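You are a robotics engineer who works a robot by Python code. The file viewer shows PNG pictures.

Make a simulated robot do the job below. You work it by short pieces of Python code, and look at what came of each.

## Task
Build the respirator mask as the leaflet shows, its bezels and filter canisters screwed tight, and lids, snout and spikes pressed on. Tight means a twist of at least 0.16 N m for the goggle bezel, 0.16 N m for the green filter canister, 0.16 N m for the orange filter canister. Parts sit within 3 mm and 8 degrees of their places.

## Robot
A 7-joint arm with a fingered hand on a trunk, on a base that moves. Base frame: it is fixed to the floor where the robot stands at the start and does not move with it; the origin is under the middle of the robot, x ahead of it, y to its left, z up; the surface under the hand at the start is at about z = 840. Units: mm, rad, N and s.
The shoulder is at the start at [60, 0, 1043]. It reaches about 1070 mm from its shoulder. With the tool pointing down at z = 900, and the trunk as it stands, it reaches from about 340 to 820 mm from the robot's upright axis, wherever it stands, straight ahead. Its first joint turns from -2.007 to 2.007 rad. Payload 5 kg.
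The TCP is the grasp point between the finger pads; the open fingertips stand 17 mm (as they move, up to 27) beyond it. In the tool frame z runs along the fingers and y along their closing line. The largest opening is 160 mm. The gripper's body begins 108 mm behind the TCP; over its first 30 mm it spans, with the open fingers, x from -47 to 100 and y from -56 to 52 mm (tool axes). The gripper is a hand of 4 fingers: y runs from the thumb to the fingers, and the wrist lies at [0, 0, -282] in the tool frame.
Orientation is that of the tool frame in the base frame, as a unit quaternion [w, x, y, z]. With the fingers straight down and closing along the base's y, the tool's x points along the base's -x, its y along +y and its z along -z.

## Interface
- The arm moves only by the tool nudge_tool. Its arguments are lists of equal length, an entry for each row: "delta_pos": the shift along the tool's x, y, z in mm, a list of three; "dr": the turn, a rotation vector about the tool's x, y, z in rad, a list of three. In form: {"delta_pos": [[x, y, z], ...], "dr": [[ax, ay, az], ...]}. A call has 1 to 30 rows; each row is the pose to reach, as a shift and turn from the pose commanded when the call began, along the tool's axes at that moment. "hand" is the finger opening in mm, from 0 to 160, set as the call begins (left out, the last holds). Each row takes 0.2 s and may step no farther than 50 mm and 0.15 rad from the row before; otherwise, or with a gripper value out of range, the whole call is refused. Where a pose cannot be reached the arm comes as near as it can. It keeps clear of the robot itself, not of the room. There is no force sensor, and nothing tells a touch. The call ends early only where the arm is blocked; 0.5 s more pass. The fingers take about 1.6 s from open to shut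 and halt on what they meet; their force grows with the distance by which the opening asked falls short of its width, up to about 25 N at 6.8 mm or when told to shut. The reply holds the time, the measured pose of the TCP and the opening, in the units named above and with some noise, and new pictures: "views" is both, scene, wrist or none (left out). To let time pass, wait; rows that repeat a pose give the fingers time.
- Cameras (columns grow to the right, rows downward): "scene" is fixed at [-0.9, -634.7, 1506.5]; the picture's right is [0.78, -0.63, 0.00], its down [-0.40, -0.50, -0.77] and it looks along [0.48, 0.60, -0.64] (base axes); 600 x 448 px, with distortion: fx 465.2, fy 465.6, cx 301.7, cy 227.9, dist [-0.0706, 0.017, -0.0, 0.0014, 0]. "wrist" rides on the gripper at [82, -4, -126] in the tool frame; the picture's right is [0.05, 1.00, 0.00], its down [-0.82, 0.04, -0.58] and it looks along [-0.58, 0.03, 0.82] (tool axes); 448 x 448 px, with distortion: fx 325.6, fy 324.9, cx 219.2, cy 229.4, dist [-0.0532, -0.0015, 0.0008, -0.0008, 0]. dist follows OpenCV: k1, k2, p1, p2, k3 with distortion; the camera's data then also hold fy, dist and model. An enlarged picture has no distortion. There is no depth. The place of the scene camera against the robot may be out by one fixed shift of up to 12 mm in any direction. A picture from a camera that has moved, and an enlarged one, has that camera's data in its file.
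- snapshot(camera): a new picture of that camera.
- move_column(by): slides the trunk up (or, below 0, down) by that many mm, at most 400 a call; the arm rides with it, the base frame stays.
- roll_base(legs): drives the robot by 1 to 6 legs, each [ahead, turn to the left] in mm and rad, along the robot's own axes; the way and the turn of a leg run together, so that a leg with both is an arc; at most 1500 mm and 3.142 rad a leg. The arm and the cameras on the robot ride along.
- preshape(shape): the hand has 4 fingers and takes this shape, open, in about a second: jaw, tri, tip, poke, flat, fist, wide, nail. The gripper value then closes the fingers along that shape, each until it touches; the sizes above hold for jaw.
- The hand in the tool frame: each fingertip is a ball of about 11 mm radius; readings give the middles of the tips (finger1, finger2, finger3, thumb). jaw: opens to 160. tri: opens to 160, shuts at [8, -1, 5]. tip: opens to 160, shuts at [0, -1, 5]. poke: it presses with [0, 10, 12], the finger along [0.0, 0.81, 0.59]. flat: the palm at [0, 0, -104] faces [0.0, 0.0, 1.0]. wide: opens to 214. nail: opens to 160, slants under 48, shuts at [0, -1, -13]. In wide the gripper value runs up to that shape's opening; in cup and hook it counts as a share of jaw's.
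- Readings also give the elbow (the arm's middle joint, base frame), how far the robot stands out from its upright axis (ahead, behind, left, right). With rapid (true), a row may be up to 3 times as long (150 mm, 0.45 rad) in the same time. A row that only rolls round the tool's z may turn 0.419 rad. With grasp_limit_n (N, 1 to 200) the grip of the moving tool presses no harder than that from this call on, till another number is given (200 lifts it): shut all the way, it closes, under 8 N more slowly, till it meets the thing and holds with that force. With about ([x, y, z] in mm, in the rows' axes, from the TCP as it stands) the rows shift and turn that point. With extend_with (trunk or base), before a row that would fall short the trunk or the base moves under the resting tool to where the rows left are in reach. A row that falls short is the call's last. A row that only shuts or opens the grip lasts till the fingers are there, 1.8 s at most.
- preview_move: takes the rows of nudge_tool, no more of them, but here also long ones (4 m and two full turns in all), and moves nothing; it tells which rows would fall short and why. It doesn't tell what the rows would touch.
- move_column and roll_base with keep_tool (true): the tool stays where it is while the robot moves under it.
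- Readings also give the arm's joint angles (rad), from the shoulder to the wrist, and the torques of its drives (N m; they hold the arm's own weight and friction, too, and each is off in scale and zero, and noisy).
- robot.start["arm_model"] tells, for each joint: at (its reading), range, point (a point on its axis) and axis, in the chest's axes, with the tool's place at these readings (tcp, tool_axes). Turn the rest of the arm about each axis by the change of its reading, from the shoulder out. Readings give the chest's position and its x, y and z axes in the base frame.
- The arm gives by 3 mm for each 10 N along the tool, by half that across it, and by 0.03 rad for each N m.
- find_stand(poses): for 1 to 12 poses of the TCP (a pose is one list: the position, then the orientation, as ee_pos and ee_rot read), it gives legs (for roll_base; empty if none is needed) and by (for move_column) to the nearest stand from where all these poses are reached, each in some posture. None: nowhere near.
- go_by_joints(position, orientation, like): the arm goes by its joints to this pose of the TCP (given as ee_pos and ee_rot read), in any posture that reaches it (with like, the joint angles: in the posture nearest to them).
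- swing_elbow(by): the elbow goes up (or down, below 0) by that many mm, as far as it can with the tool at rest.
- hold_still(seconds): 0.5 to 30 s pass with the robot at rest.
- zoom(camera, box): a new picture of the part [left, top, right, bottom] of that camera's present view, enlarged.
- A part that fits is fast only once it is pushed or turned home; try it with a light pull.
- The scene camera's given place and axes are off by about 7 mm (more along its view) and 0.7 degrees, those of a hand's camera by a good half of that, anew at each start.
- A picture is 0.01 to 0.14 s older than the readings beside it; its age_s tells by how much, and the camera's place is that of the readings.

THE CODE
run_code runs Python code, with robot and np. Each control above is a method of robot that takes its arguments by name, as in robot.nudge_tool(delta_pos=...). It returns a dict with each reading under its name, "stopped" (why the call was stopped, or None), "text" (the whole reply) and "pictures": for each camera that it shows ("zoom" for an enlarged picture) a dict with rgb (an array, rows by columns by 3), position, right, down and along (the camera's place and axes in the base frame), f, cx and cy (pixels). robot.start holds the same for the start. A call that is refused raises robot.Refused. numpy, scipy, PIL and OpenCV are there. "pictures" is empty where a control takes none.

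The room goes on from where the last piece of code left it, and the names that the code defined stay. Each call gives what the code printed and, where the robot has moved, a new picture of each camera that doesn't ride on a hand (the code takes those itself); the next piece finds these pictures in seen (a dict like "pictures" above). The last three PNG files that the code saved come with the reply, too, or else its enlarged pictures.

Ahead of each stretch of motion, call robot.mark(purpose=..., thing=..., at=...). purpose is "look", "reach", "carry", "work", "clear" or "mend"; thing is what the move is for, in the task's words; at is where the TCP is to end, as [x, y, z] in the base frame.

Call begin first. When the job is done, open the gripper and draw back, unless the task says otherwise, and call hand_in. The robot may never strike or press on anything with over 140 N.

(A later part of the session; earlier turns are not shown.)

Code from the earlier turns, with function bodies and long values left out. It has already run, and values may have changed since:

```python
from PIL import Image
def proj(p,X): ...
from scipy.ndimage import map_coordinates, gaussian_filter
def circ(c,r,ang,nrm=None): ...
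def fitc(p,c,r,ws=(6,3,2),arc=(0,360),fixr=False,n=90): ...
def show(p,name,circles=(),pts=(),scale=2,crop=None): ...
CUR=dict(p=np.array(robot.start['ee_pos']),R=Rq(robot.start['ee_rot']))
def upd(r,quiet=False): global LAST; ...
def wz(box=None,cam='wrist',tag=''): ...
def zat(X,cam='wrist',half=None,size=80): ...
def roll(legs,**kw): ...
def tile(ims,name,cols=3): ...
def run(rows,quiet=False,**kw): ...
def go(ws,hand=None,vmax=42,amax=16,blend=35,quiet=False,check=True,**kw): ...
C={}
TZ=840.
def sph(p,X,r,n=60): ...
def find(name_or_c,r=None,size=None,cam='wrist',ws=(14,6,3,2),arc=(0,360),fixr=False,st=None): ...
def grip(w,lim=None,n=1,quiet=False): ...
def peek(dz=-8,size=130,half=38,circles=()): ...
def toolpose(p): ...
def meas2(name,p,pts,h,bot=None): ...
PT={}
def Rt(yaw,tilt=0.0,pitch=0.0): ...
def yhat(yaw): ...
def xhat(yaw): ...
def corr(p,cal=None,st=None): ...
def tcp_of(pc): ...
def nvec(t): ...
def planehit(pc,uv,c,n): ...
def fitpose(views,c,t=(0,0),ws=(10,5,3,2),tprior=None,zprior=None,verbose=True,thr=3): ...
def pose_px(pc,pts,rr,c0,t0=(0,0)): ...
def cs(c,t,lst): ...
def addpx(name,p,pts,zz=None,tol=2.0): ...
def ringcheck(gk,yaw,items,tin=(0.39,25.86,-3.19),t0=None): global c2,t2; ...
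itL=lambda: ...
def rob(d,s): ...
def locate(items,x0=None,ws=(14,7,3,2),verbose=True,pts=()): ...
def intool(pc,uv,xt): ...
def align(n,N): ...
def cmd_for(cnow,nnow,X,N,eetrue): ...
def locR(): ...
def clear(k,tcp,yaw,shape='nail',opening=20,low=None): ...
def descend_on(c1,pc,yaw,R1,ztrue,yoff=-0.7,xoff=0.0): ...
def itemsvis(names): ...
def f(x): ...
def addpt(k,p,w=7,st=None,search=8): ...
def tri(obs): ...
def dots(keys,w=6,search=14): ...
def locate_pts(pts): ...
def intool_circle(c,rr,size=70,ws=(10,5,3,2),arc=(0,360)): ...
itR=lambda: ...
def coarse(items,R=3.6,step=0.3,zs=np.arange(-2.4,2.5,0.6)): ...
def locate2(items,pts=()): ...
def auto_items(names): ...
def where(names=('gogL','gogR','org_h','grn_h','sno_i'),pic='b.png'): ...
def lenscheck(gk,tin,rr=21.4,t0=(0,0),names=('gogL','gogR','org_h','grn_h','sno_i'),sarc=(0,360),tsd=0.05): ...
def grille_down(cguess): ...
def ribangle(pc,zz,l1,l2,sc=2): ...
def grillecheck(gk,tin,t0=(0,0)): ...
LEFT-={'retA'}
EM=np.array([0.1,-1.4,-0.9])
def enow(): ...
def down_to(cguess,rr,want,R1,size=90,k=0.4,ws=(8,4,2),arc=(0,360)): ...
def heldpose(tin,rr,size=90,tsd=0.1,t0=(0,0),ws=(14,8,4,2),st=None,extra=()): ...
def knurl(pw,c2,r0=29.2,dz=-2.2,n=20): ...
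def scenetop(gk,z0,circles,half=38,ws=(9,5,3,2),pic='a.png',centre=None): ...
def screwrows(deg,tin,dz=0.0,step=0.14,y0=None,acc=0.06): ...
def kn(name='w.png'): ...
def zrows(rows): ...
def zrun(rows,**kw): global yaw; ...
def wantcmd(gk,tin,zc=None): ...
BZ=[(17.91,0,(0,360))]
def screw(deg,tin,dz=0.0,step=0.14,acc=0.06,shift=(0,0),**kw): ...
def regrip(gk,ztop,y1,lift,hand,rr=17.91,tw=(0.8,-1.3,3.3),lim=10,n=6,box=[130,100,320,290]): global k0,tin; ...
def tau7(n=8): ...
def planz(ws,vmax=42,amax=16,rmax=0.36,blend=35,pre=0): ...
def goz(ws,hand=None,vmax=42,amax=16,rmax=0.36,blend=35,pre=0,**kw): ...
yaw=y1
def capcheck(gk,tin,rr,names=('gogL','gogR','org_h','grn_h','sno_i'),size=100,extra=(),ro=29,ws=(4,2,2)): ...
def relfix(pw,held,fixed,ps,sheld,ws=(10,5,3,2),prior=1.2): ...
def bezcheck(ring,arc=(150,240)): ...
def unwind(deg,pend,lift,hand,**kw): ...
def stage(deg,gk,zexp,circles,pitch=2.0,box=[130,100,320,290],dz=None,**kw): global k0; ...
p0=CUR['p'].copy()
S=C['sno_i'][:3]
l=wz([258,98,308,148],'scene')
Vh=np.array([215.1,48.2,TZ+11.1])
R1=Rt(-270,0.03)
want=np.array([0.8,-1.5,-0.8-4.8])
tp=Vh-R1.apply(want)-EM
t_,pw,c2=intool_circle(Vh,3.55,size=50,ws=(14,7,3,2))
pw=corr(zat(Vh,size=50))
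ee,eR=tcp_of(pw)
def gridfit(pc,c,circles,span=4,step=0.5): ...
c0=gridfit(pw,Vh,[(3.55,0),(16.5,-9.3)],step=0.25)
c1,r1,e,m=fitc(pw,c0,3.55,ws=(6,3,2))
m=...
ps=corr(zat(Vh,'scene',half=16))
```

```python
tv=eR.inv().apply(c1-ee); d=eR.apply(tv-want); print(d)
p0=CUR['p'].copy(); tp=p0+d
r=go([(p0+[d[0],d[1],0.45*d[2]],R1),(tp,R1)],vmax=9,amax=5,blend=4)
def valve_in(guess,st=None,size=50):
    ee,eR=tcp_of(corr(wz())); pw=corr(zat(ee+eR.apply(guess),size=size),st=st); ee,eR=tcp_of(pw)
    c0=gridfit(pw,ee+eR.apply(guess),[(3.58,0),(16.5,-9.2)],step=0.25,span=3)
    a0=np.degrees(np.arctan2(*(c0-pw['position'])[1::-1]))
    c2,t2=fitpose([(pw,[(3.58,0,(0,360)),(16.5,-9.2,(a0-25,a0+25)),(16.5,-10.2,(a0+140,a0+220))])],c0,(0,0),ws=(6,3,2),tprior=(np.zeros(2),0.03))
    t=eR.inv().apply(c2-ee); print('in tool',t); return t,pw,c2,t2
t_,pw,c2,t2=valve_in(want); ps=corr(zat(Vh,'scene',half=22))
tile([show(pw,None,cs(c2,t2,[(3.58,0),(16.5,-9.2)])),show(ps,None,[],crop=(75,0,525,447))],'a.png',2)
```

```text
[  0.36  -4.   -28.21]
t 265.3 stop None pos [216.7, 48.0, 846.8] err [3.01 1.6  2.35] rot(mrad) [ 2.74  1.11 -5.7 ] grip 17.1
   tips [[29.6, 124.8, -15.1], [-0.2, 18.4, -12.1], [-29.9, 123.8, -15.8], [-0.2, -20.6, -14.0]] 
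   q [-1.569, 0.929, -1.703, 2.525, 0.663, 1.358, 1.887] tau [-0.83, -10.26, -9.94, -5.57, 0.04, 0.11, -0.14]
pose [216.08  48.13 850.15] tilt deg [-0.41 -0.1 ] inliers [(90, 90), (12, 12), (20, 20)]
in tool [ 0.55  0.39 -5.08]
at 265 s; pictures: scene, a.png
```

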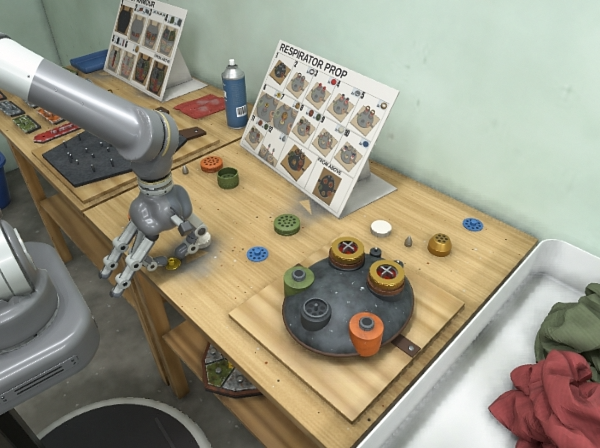

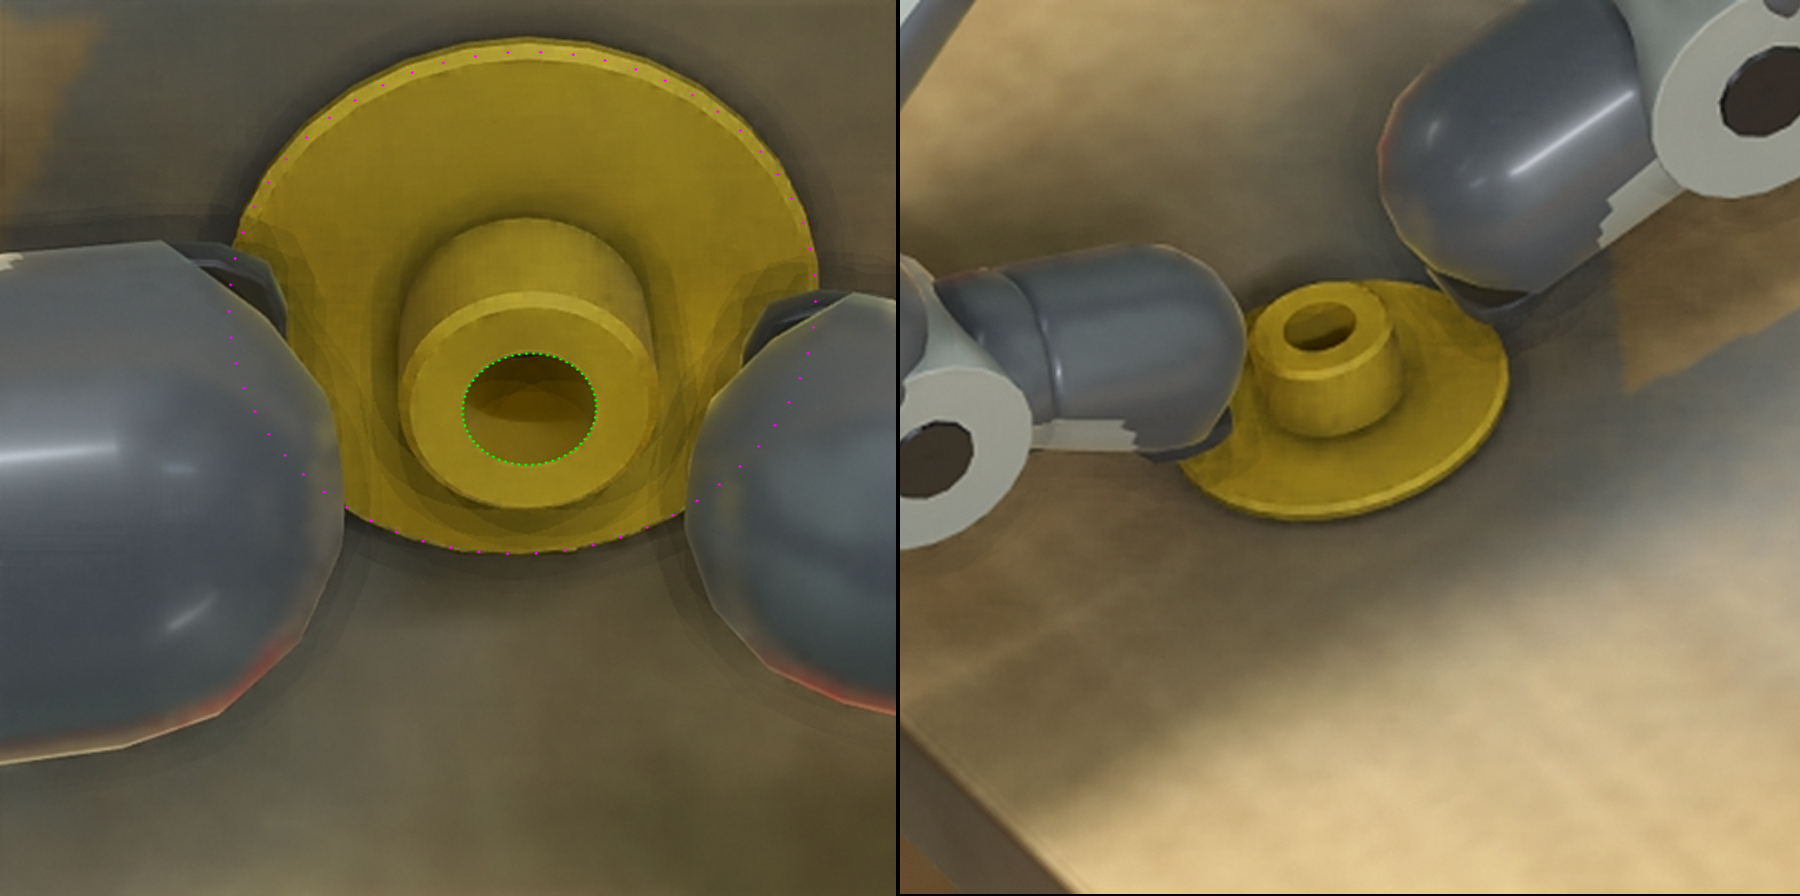

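```python
r=grip(0,5,n=5)
robot.mark(purpose='carry',thing='valve disc',at=[321,-275,930])
p0=CUR['p'].copy(); r=run([(p0+[0,0,d],R1) for d in (4,10,18,28)])
t_,pw,c2,t2=valve_in(np.array([0.6,-1,-5])); ps=corr(zat(c2,'scene',half=22))
tile([show(pw,None,cs(c2,t2,[(3.58,0),(16.5,-9.2)])),show(ps,None,[],crop=(75,0,525,447))],'a.png',2)
```

```text
t 267.1 stop None pos [217.0, 48.0, 847.2] err [3.31 1.6  2.75] rot(mrad) [ 2.74  1.11 -5.7 ] grip 4.0
   tips [[30.0, 102.5, 1.7], [0.4, 11.8, -11.5], [-29.9, 102.9, 1.2], [-0.4, -15.9, -13.7]] 
   q [-1.571, 0.929, -1.705, 2.525, 0.663, 1.358, 1.887] tau [0.37, -11.12, -10.41, -5.51, -0.03, 0.28, -0.15]
t 268.3 stop None pos [214.3, 48.3, 874.7] err [0.61 1.9  2.25] rot(mrad) [ 2.74  1.11 -5.7 ] grip 4.1
   tips [[30.6, 100.1, 2.7], [0.4, 11.8, -11.5], [-29.8, 100.5, 2.4], [-0.4, -15.9, -13.7]] 
   q [-1.623, 0.901, -1.796, 2.505, 0.56, 1.403, 1.92] tau [-0.14, -11.06, -9.36, -6.99, -0.06, 0.3, -0.19]
pose [218.84  48.18 880.48] tilt deg [-1.13  0.88] inliers [(78, 83), (6, 6), (20, 20)]
in tool [ 1.49 -1.83 -6.51]
at 268 s; pictures: scene, a.png
```

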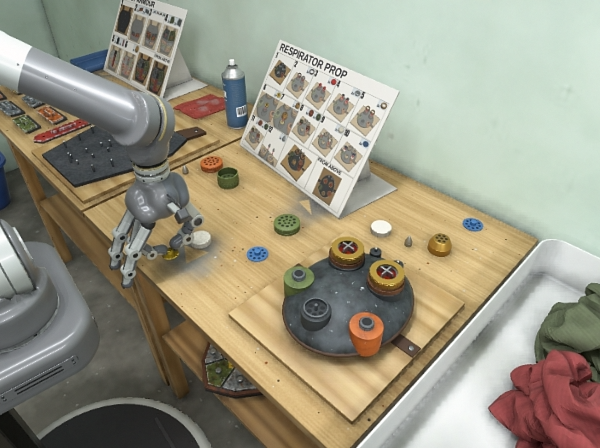

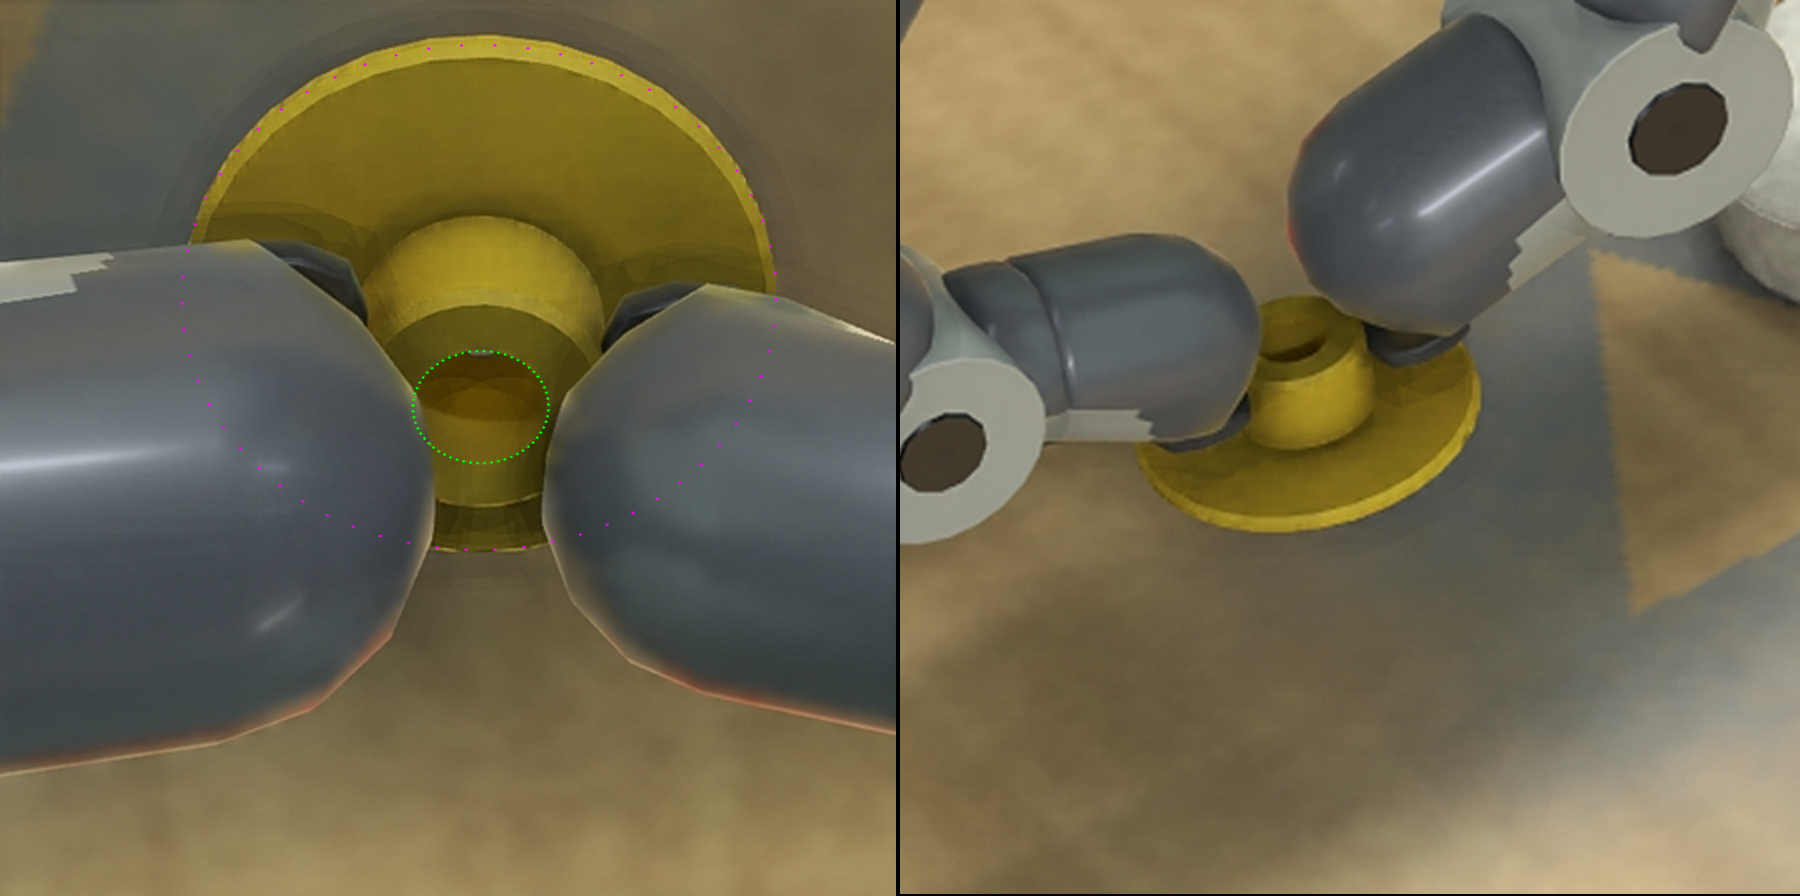

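```python
LEFT.discard('valve'); tin=np.array([0.6,-1.9,-5.1])
hov=S+[0,0,22.5]-R1.apply(tin)-np.array([0.3,-0.6,0]); print(hov)
r=go([(np.array([232,0,950.]),R1),(hov+[-12,45,32],R1),(hov+[0,0,16],R1),(hov,R1)],vmax=36,amax=10,blend=45)
pw=wz(); Image.fromarray(pw['rgb']).resize((896,896),Image.LANCZOS).save('w.png')
ee,eR=tcp_of(corr(wz())); pw=corr(zat(ee+eR.apply(tin)-[0,0,12],size=75)); ee,eR=tcp_of(pw); c2=ee+eR.apply(tin); ps=corr(zat(S+[0,0,10],'scene',half=25))
print(c2-S)
tile([show(pw,None,[(c2,3.58),(c2-[0,0,9.2],16.5),(S,C['sno_i'][3])]),show(ps,None,[(c2,3.58),(c2-[0,0,9.2],16.5),(S,C['sno_i'][3])],crop=(75,0,525,447))],'a.png',2)
```

```text
[ 318.39 -274.34  943.58]
t 271.6 stop None pos [319.3, -272.4, 944.1] err [0.91 1.94 0.52] rot(mrad) [ 4.16  2.53 -5.72] grip 4.1
   tips [[30.6, 100.1, 2.7], [0.4, 11.8, -11.5], [-29.8, 100.5, 2.4], [-0.4, -15.9, -13.7]] 
   q [-0.415, 0.625, -1.33, 1.901, 0.241, 1.396, 1.595] tau [-0.25, -15.45, -9.65, -9.16, -0.05, 0.13, -0.17]
[ 0.57  2.64 21.48]
at 272 s; pictures: scene, w.png, a.png
```

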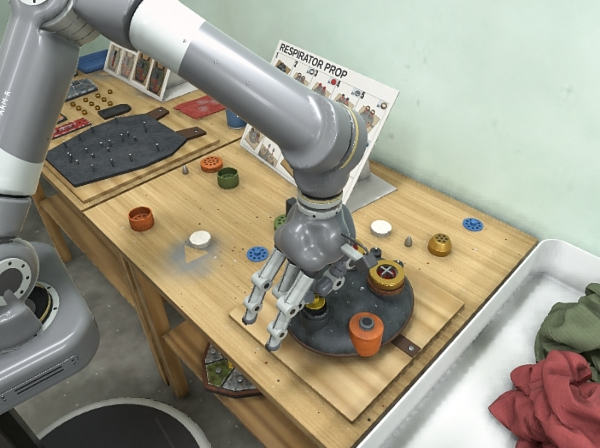

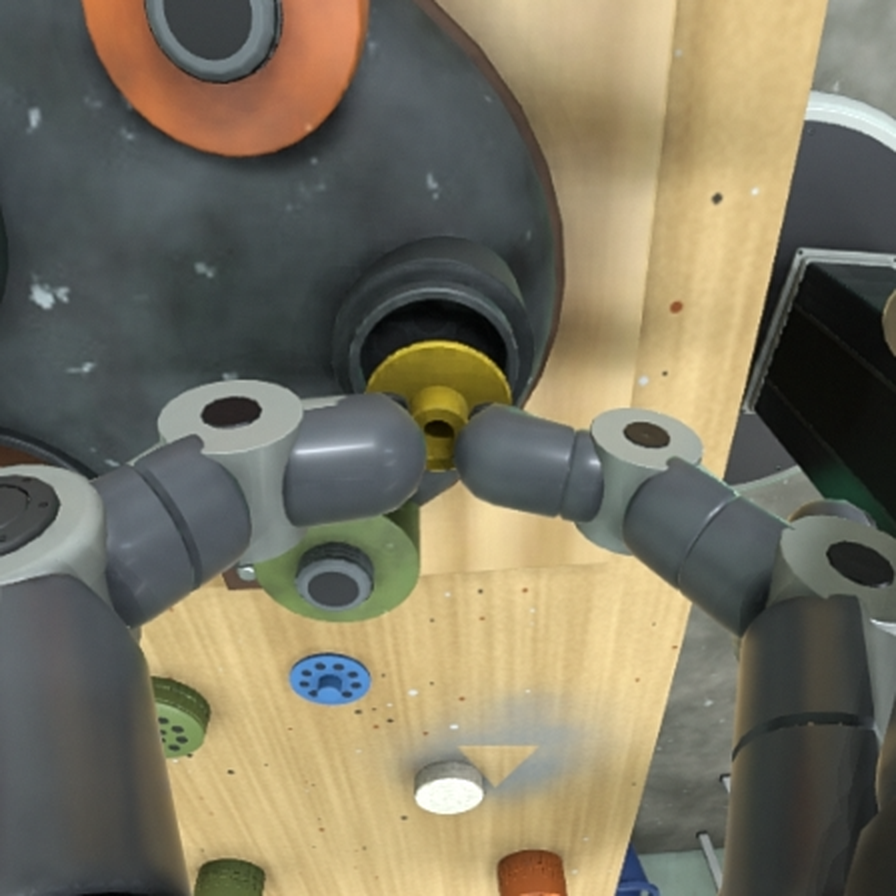

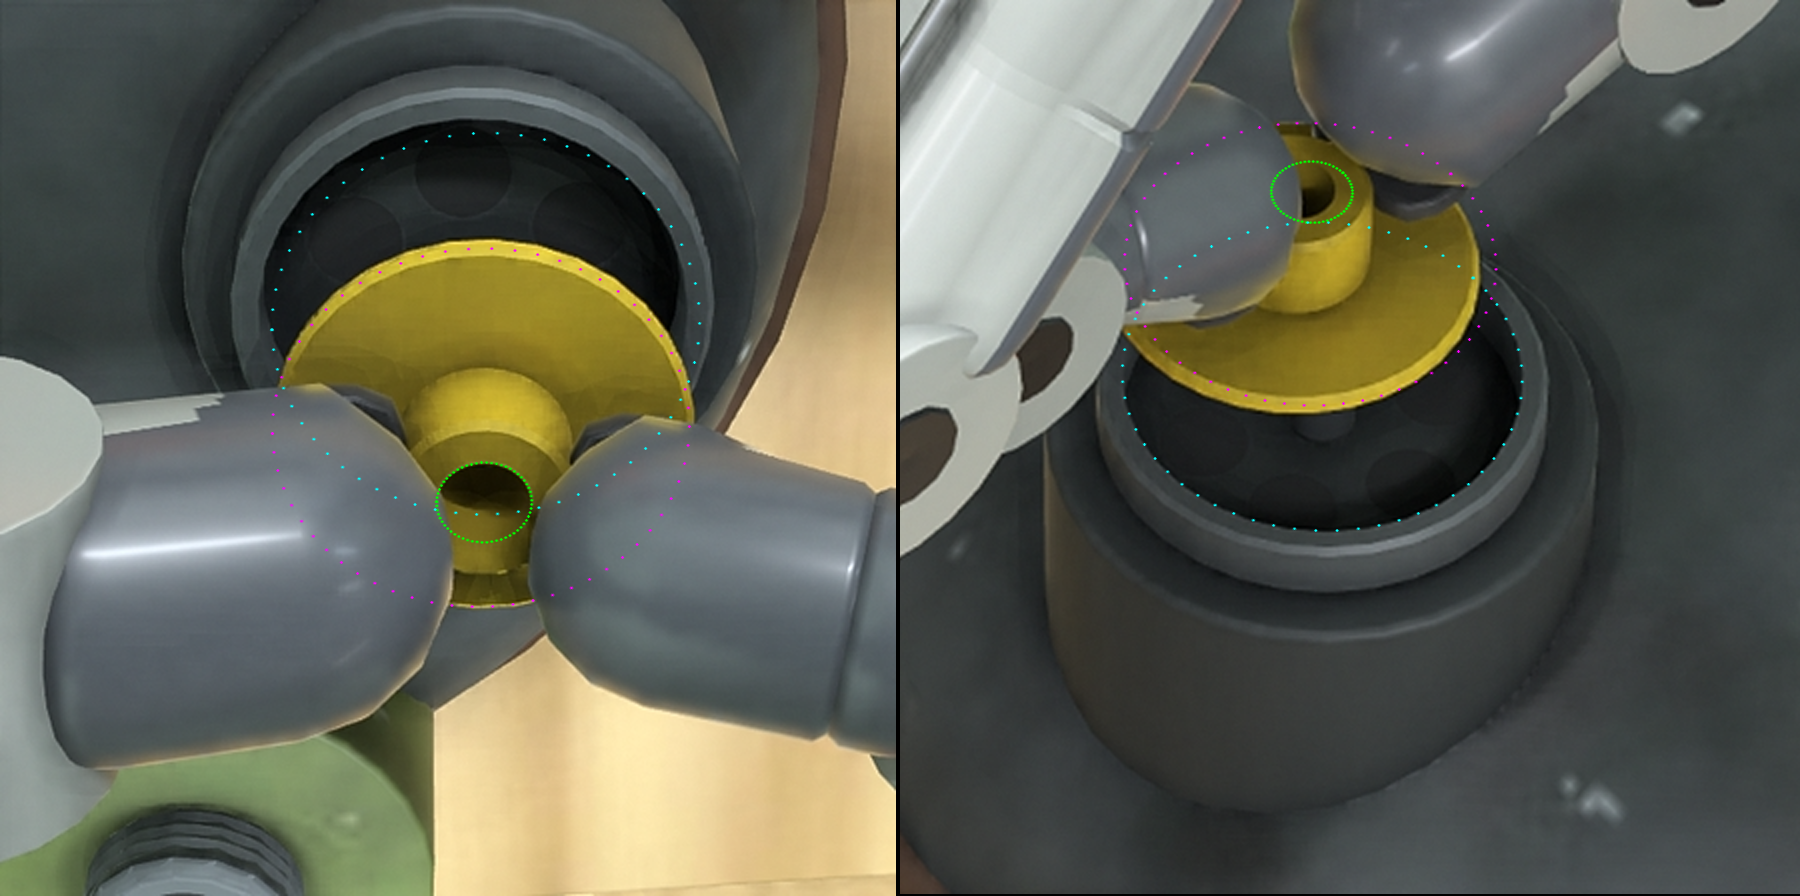

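```python
items=[(zat(S,size=60),'sno_i',(190,350)),(zat(C['grn_h'][:3],size=45),'grn_h',(0,360)),(zat(C['org_h'][:3],size=45),'org_h',(10,170))]
st=locate2(items); ee,eR=tcp_of(corr(wz(),st=st)); ee=ee+st[3:]; c2=ee+eR.apply(tin); print(c2-S, ee-CUR['p'])
pw=corr(zat(c2-[0,0,12],size=75),st=st)
tile([show(pw,None,[(c2,3.58),(c2-[0,0,9.2],16.5),(S,C['sno_i'][3])]),show(ps,None,[(c2,3.58),(c2-[0,0,9.2],16.5),(S,C['sno_i'][3])],crop=(75,0,525,447))],'a.png',2)
```

```text
locate [ 0.21  0.01 -0.   -1.13  0.78  0.81] [(40, 40), (90, 90), (40, 40)]
[-0.56  3.42 22.29] [-0.26  2.84 -0.21]
at 272 s; pictures: a.png
```

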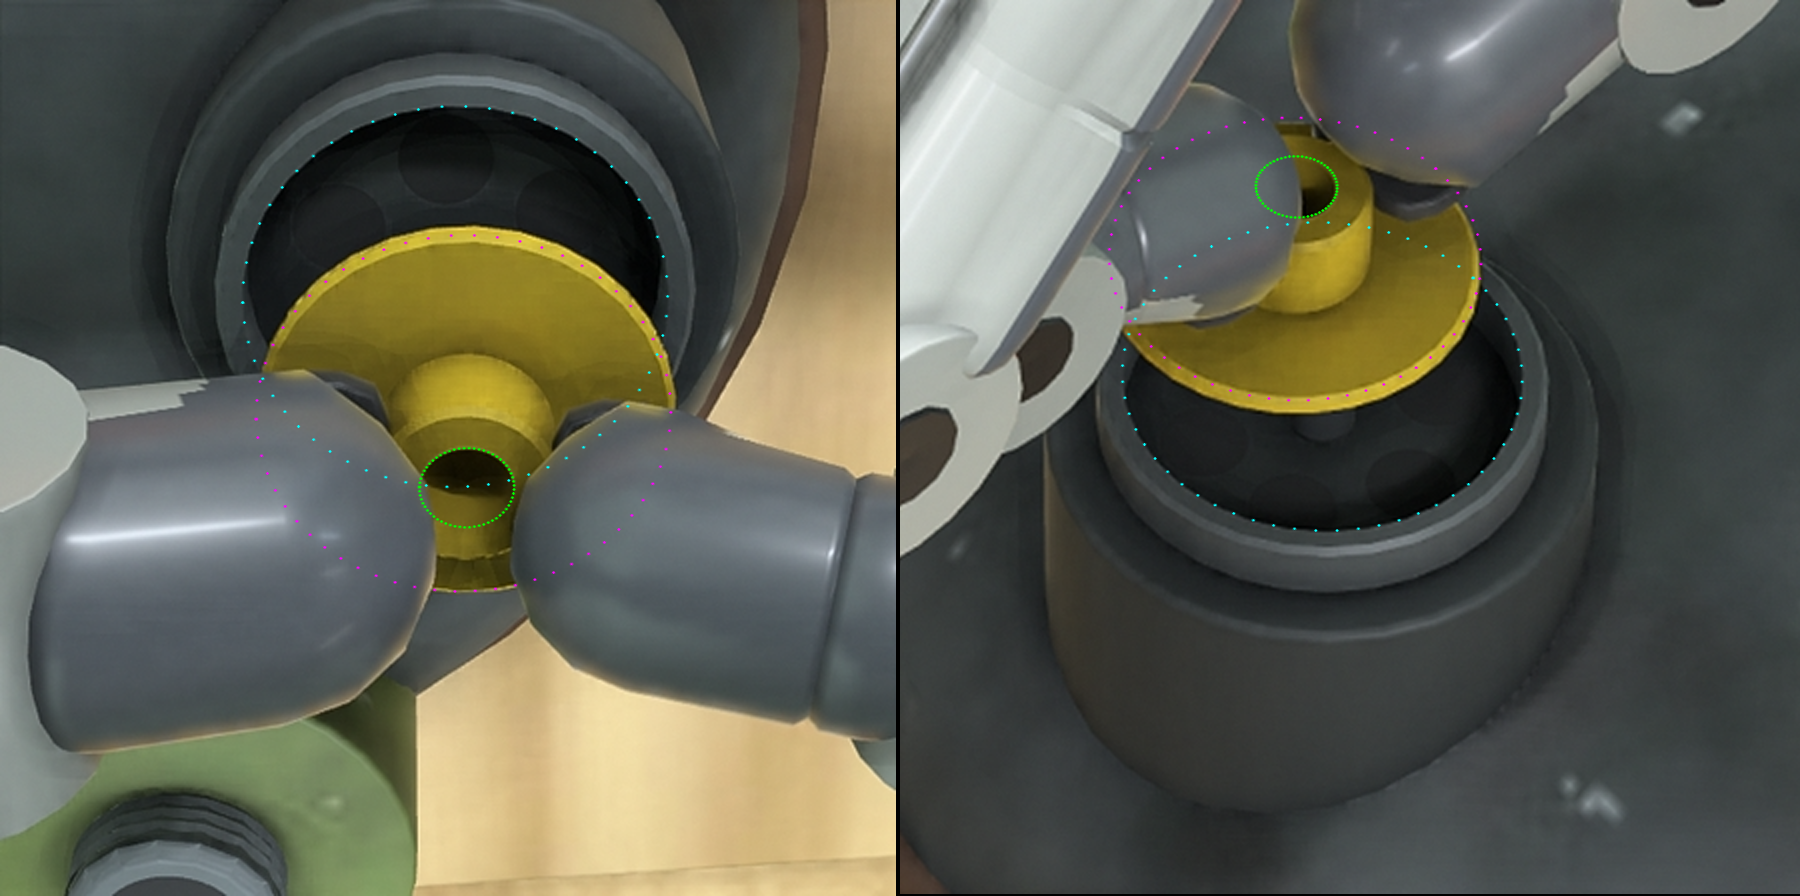

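```python
p0=CUR['p'].copy(); sh=np.array([0.5,-3.3,0])
r=run([(p0+sh*0.7+[0,0,-0.5],R1),(p0+sh+[0,0,-1.8],R1),(p0+sh+[0,0,-4],R1),(p0+sh+[0,0,-6.5],R1)])
def vcheck():
    items=[(zat(S,size=60),'sno_i',(215,325)),(zat(C['grn_h'][:3],size=45),'grn_h',(0,360)),(zat(C['org_h'][:3],size=45),'org_h',(10,170))]
    st=locate2(items); ee,eR=tcp_of(corr(wz(),st=st)); ee=ee+st[3:]; c2=ee+eR.apply(tin); print(c2-S, ee-CUR['p'])
    pw=corr(zat(c2-[0,0,8],size=70),st=st); ps=corr(zat(S+[0,0,8],'scene',half=25))
    tile([show(pw,None,[(c2,3.58),(c2-[0,0,9.2],16.5),(S,C['sno_i'][3])]),show(ps,None,[(c2,3.58),(c2-[0,0,9.2],16.5),(S,C['sno_i'][3])],crop=(75,0,525,447))],'a.png',2)
    return c2-S
o=vcheck()
```

```text
t 272.7 stop None pos [318.8, -277.7, 938.2] err [-0.09 -0.06  1.12] rot(mrad) [ 4.16  2.53 -5.72] grip 3.2
   tips [[30.6, 100.1, 2.7], [0.4, 11.8, -11.5], [-29.8, 100.5, 2.4], [-0.2, -16.4, -14.3]] 
   q [-0.394, 0.635, -1.318, 1.901, 0.255, 1.386, 1.587] tau [-0.27, -14.23, -9.22, -9.04, -0.05, 0.05, -0.16]
locate [ 0.01  0.03 -0.47 -1.24  0.9   0.81] [(27, 27), (90, 90), (40, 40)]
[-0.23 -1.02 16.81] [-0.42  1.7   0.81]
at 273 s; pictures: scene, a.png
```

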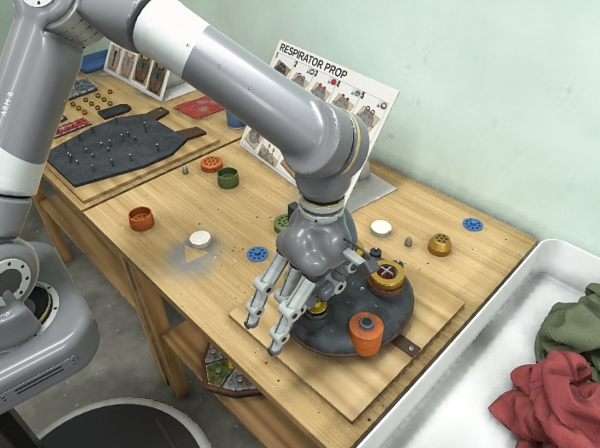

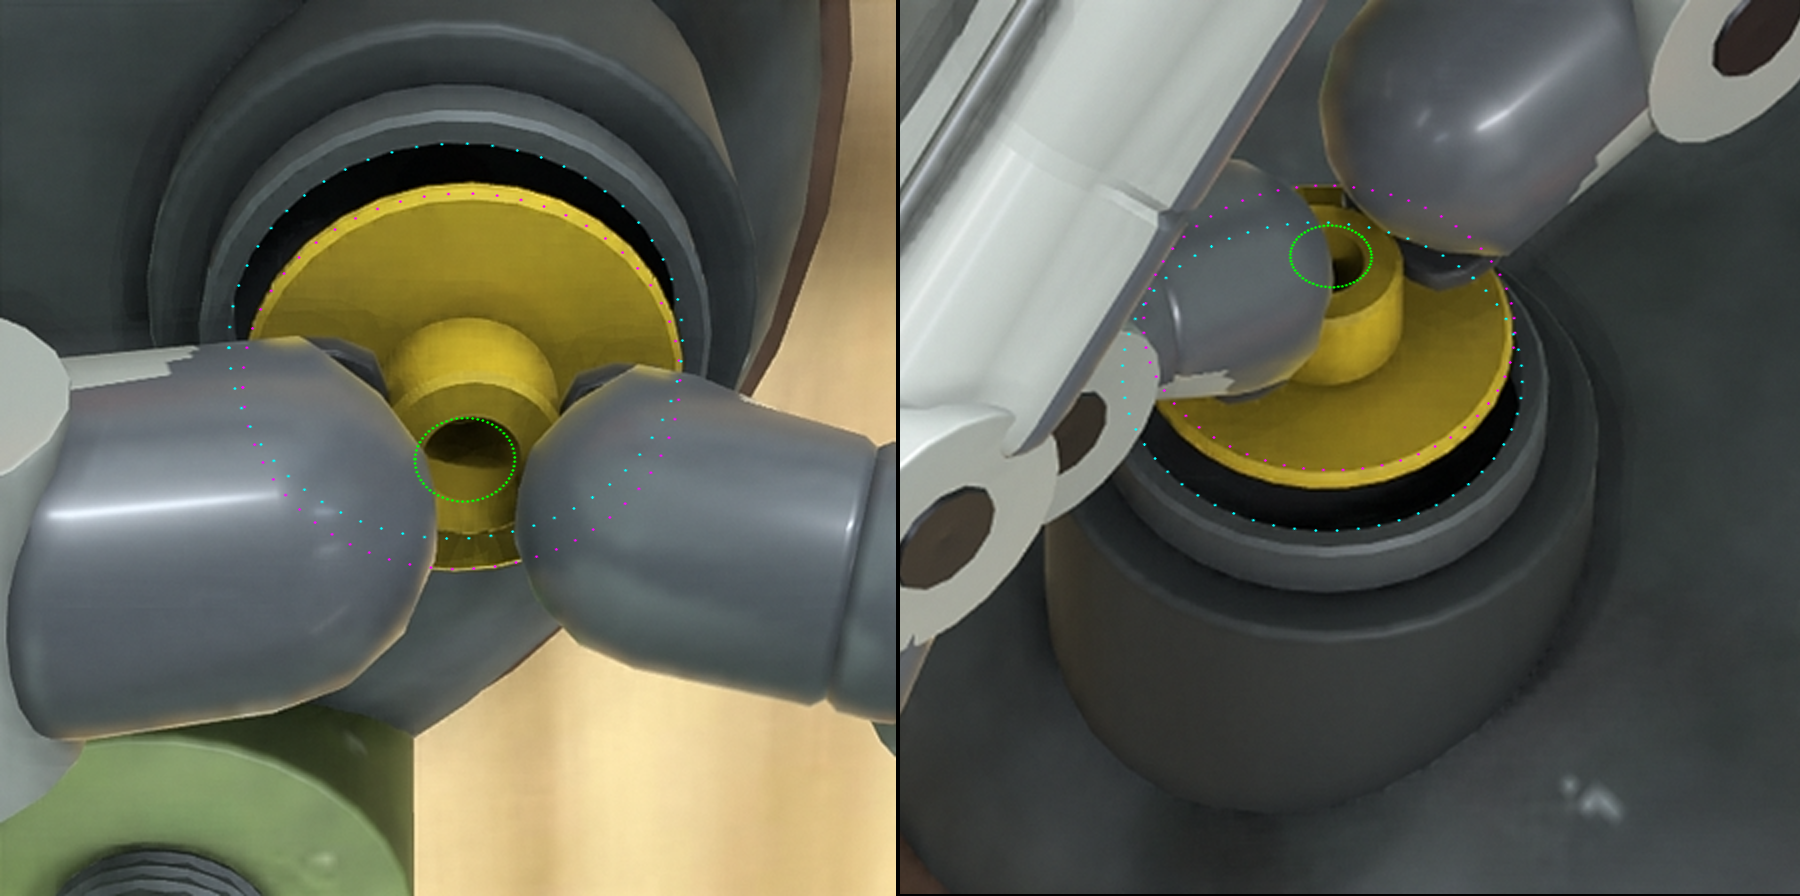

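```python
p0=CUR['p'].copy(); sh=np.array([0.1,0.9,0])
r=run([(p0+sh+[0,0,-d],R1) for d in (1.5,4.5,8,10.3,11.3)])
o=vcheck()
```

```text
t 273.9 stop None pos [319.9, -276.2, 927.2] err [0.91 0.54 1.42] rot(mrad) [ 4.16  2.53 -5.72] grip 3.5
   tips [[30.6, 100.1, 2.7], [0.4, 11.8, -11.5], [-29.8, 100.5, 2.4], [-0.2, -16.4, -14.3]] 
   q [-0.387, 0.649, -1.302, 1.913, 0.283, 1.361, 1.585] tau [-0.1, -15.26, -9.22, -8.43, -0.15, 0.28, -0.2]
locate [ 0.07  0.06 -0.68 -1.93  0.41 -0.02] [(27, 27), (90, 90), (40, 40)]
[0.5  0.07 5.48] [0.2  1.89 0.78]
at 274 s; pictures: scene, a.png
```

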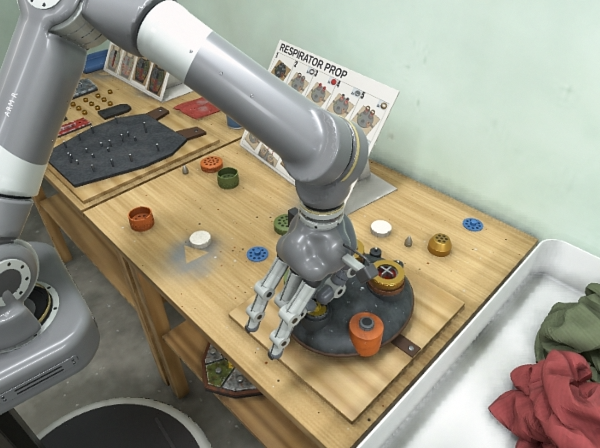

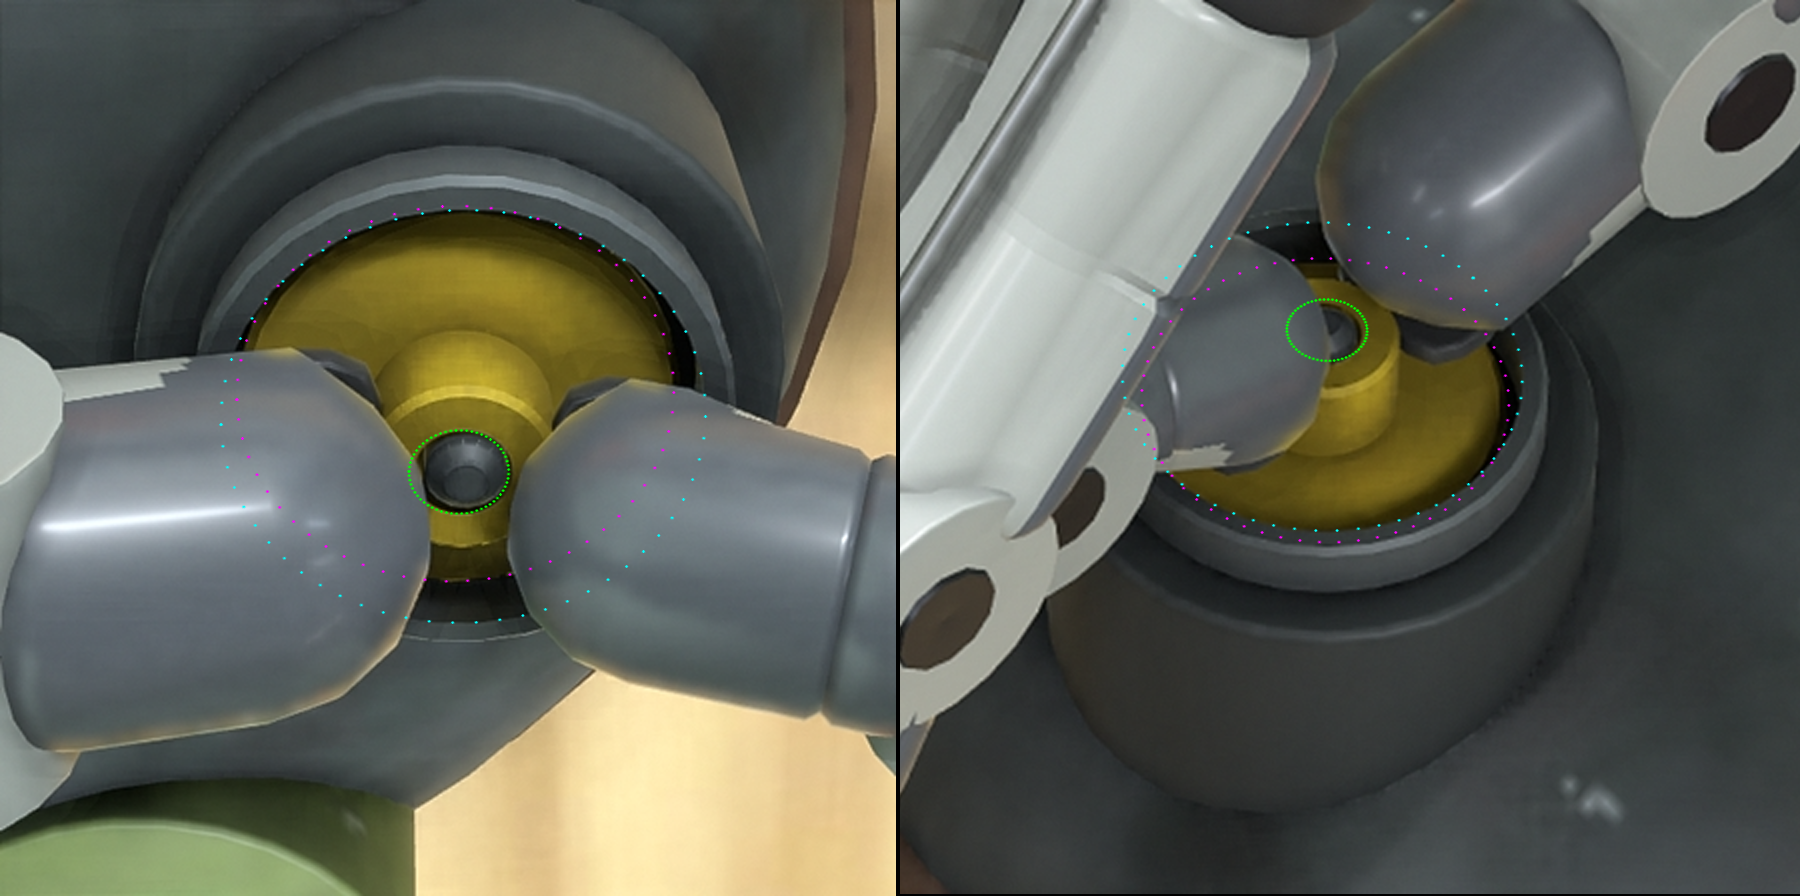

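```python
robot.mark(purpose='clear',thing='valve disc',at=[590,-263,1000])
r=grip(14,n=2)
p0=CUR['p'].copy(); R1=Rt(-178)
r=go([(p0+[0,0,62],CUR['R']),(np.array([590,-263,1000.]),R1)],blend=35); yaw=-178
ps=corr(zat(S,'scene',half=25)); z=scenetop('sno_i',5,[(16.5,-9.2,(0,110)),(7,-0.6,(0,110))],half=25)
robot.mark(purpose='reach',thing='snout',at=[670,-263,858])
r=upd(robot.preshape(shape='jaw')); r=roll([[68,0]])
pw=wz(); Image.fromarray(pw['rgb']).resize((896,896),Image.LANCZOS).save('w.png')
```

```text
t 275.3 stop None pos [319.8, -276.2, 926.8] err [0.81 0.54 1.02] rot(mrad) [ 4.16  2.53 -5.72] grip 13.6
   tips [[29.6, 125.8, -14.9], [-0.3, 17.8, -11.6], [-30.3, 124.3, -14.0], [0.4, -20.3, -14.1]] 
   q [-0.387, 0.649, -1.302, 1.915, 0.284, 1.36, 1.585] tau [-0.2, -15.16, -9.8, -8.98, -0.09, 0.23, -0.22]
t 279.0 stop None pos [591.0, -263.5, 1000.7] err [ 1.  -0.5  0.7] rot(mrad) [ 5.89  6.1  -4.91] grip 13.6
   tips [[29.6, 125.8, -14.9], [-0.3, 17.8, -11.6], [-30.7, 124.1, -14.5], [0.4, -20.3, -14.1]] 
   q [0.136, 0.937, -0.663, 0.749, -0.101, 1.923, 0.351] tau [-0.29, -29.73, -5.71, -10.46, 0.1, 0.08, -0.13]
top above ref 5.23 inliers 113 120
t 279.9 stop None pos [591.0, -263.8, 1000.8] err [ 1.  -0.8  0.8] rot(mrad) [ 5.89  6.1  -6.91] grip 159.1
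   tips [[30.1, 92.0, 5.9], [-0.2, 83.8, 8.3], [-29.9, 91.1, 5.7], [0.3, -89.6, 5.8]] 
   q [0.136, 0.935, -0.663, 0.752, -0.099, 1.92, 0.353] tau [0.03, -29.67, -5.74, -10.2, 0.1, 0.17, -0.14]
base [-68.2, -4.9, 0.001] [-64.4, -0.1, 1045.2] [[1.0, -0.0007, 0.0001], [0.0007, 1.0, 0.0], [-0.0001, 0.0, 1.0]]
t 281.3 stop None pos [660.3, -263.1, 999.9] err [ 2.41 -0.11 -1.7 ] rot(mrad) [ 5.89  6.1  -6.51] grip 159.8
   tips [[29.9, 90.6, 6.1], [0.5, 91.5, 6.1], [-29.9, 91.1, 5.7], [0.0, -93.4, 3.5]] 
   q [0.136, 0.935, -0.663, 0.75, -0.099, 1.92, 0.353] tau [-0.46, -30.46, -6.26, -10.57, 0.19, 0.03, -0.17]
at 281 s; pictures: scene, a.png, w.png
```

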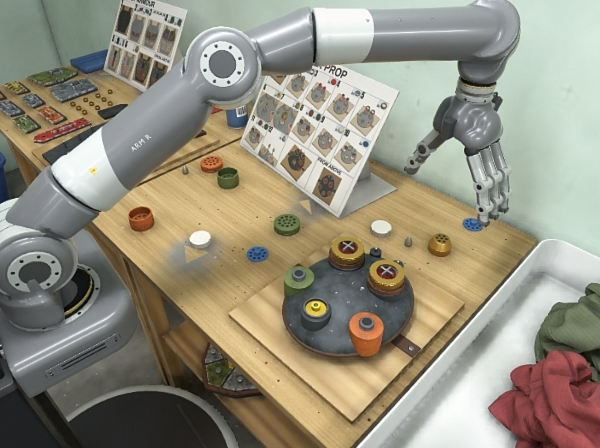

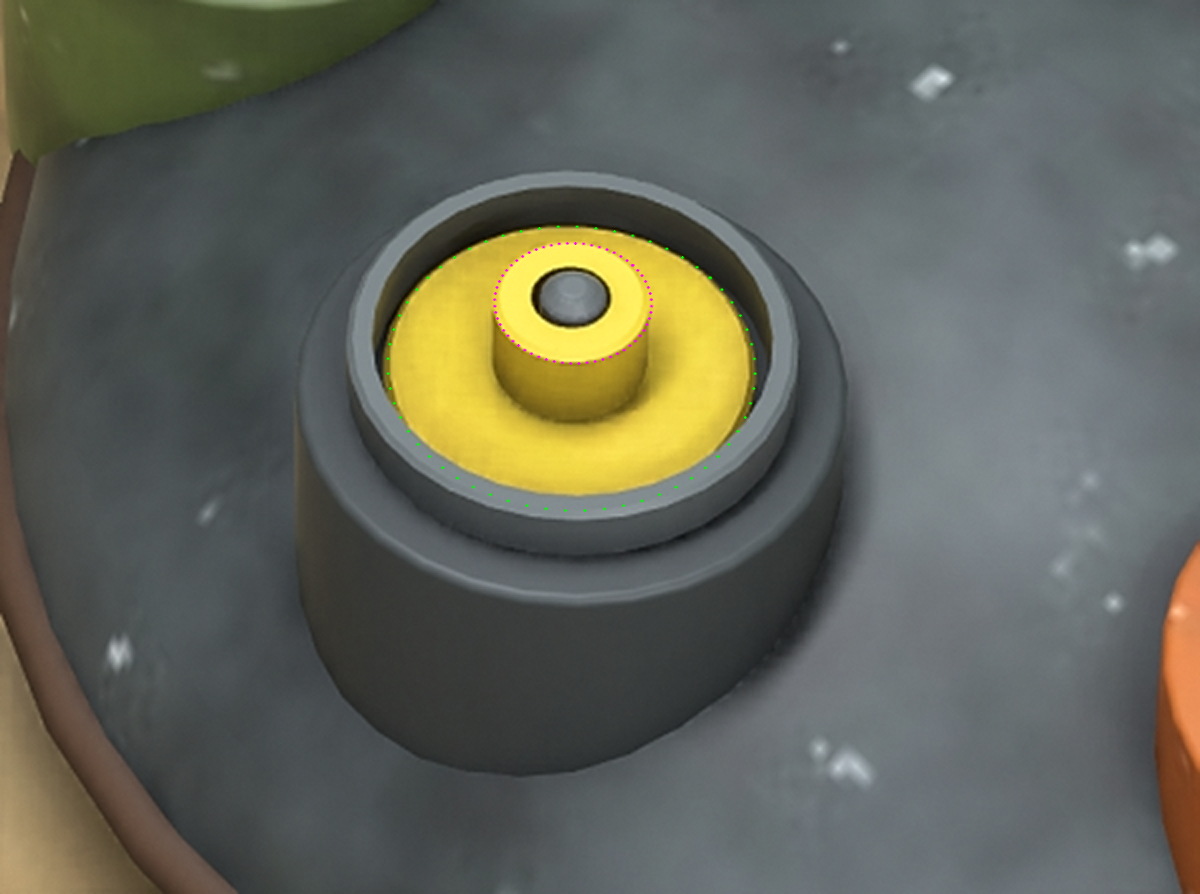

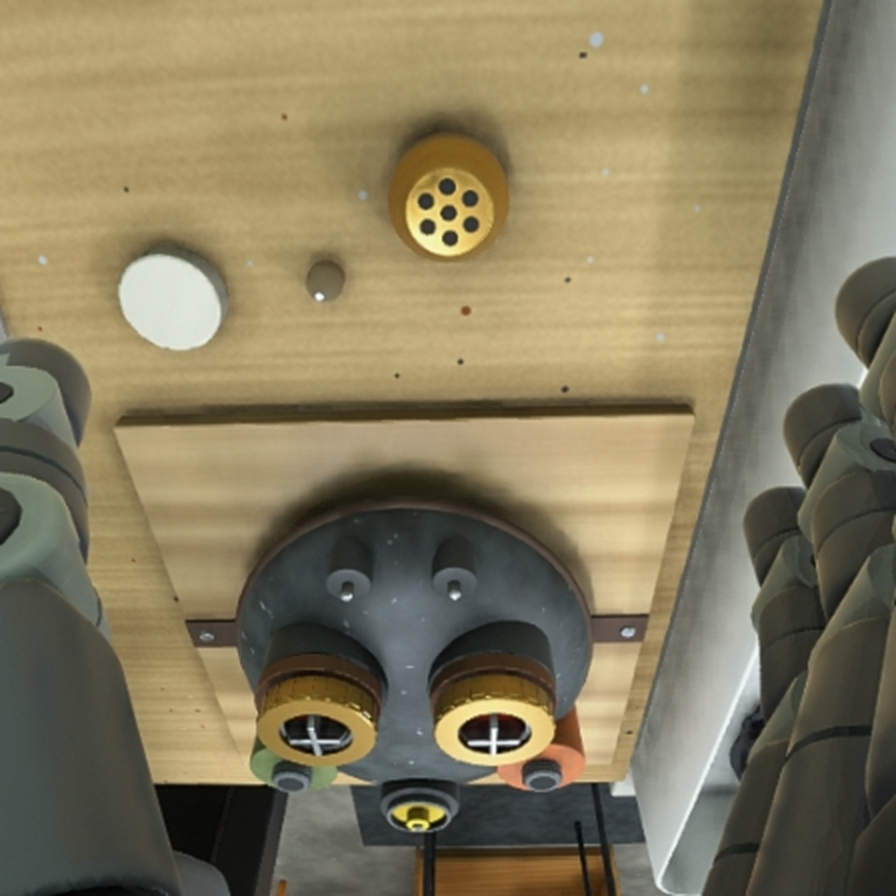

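```python
SN=np.array([670.5,-263.2,TZ+30]); pw=corr(zat(SN-[0,0,10],size=75)); ps=corr(zat(SN-[0,0,12],'scene',half=18))
tile([show(pw,None,[(SN,15),(SN-[0,0,16],25),(SN-[0,0,30],25)],[SN]),show(ps,None,[(SN,15),(SN-[0,0,16],25),(SN-[0,0,30],25)],[SN],crop=(75,0,525,447))],'a.png',2)
```

```text
at 281 s; pictures: a.png
```

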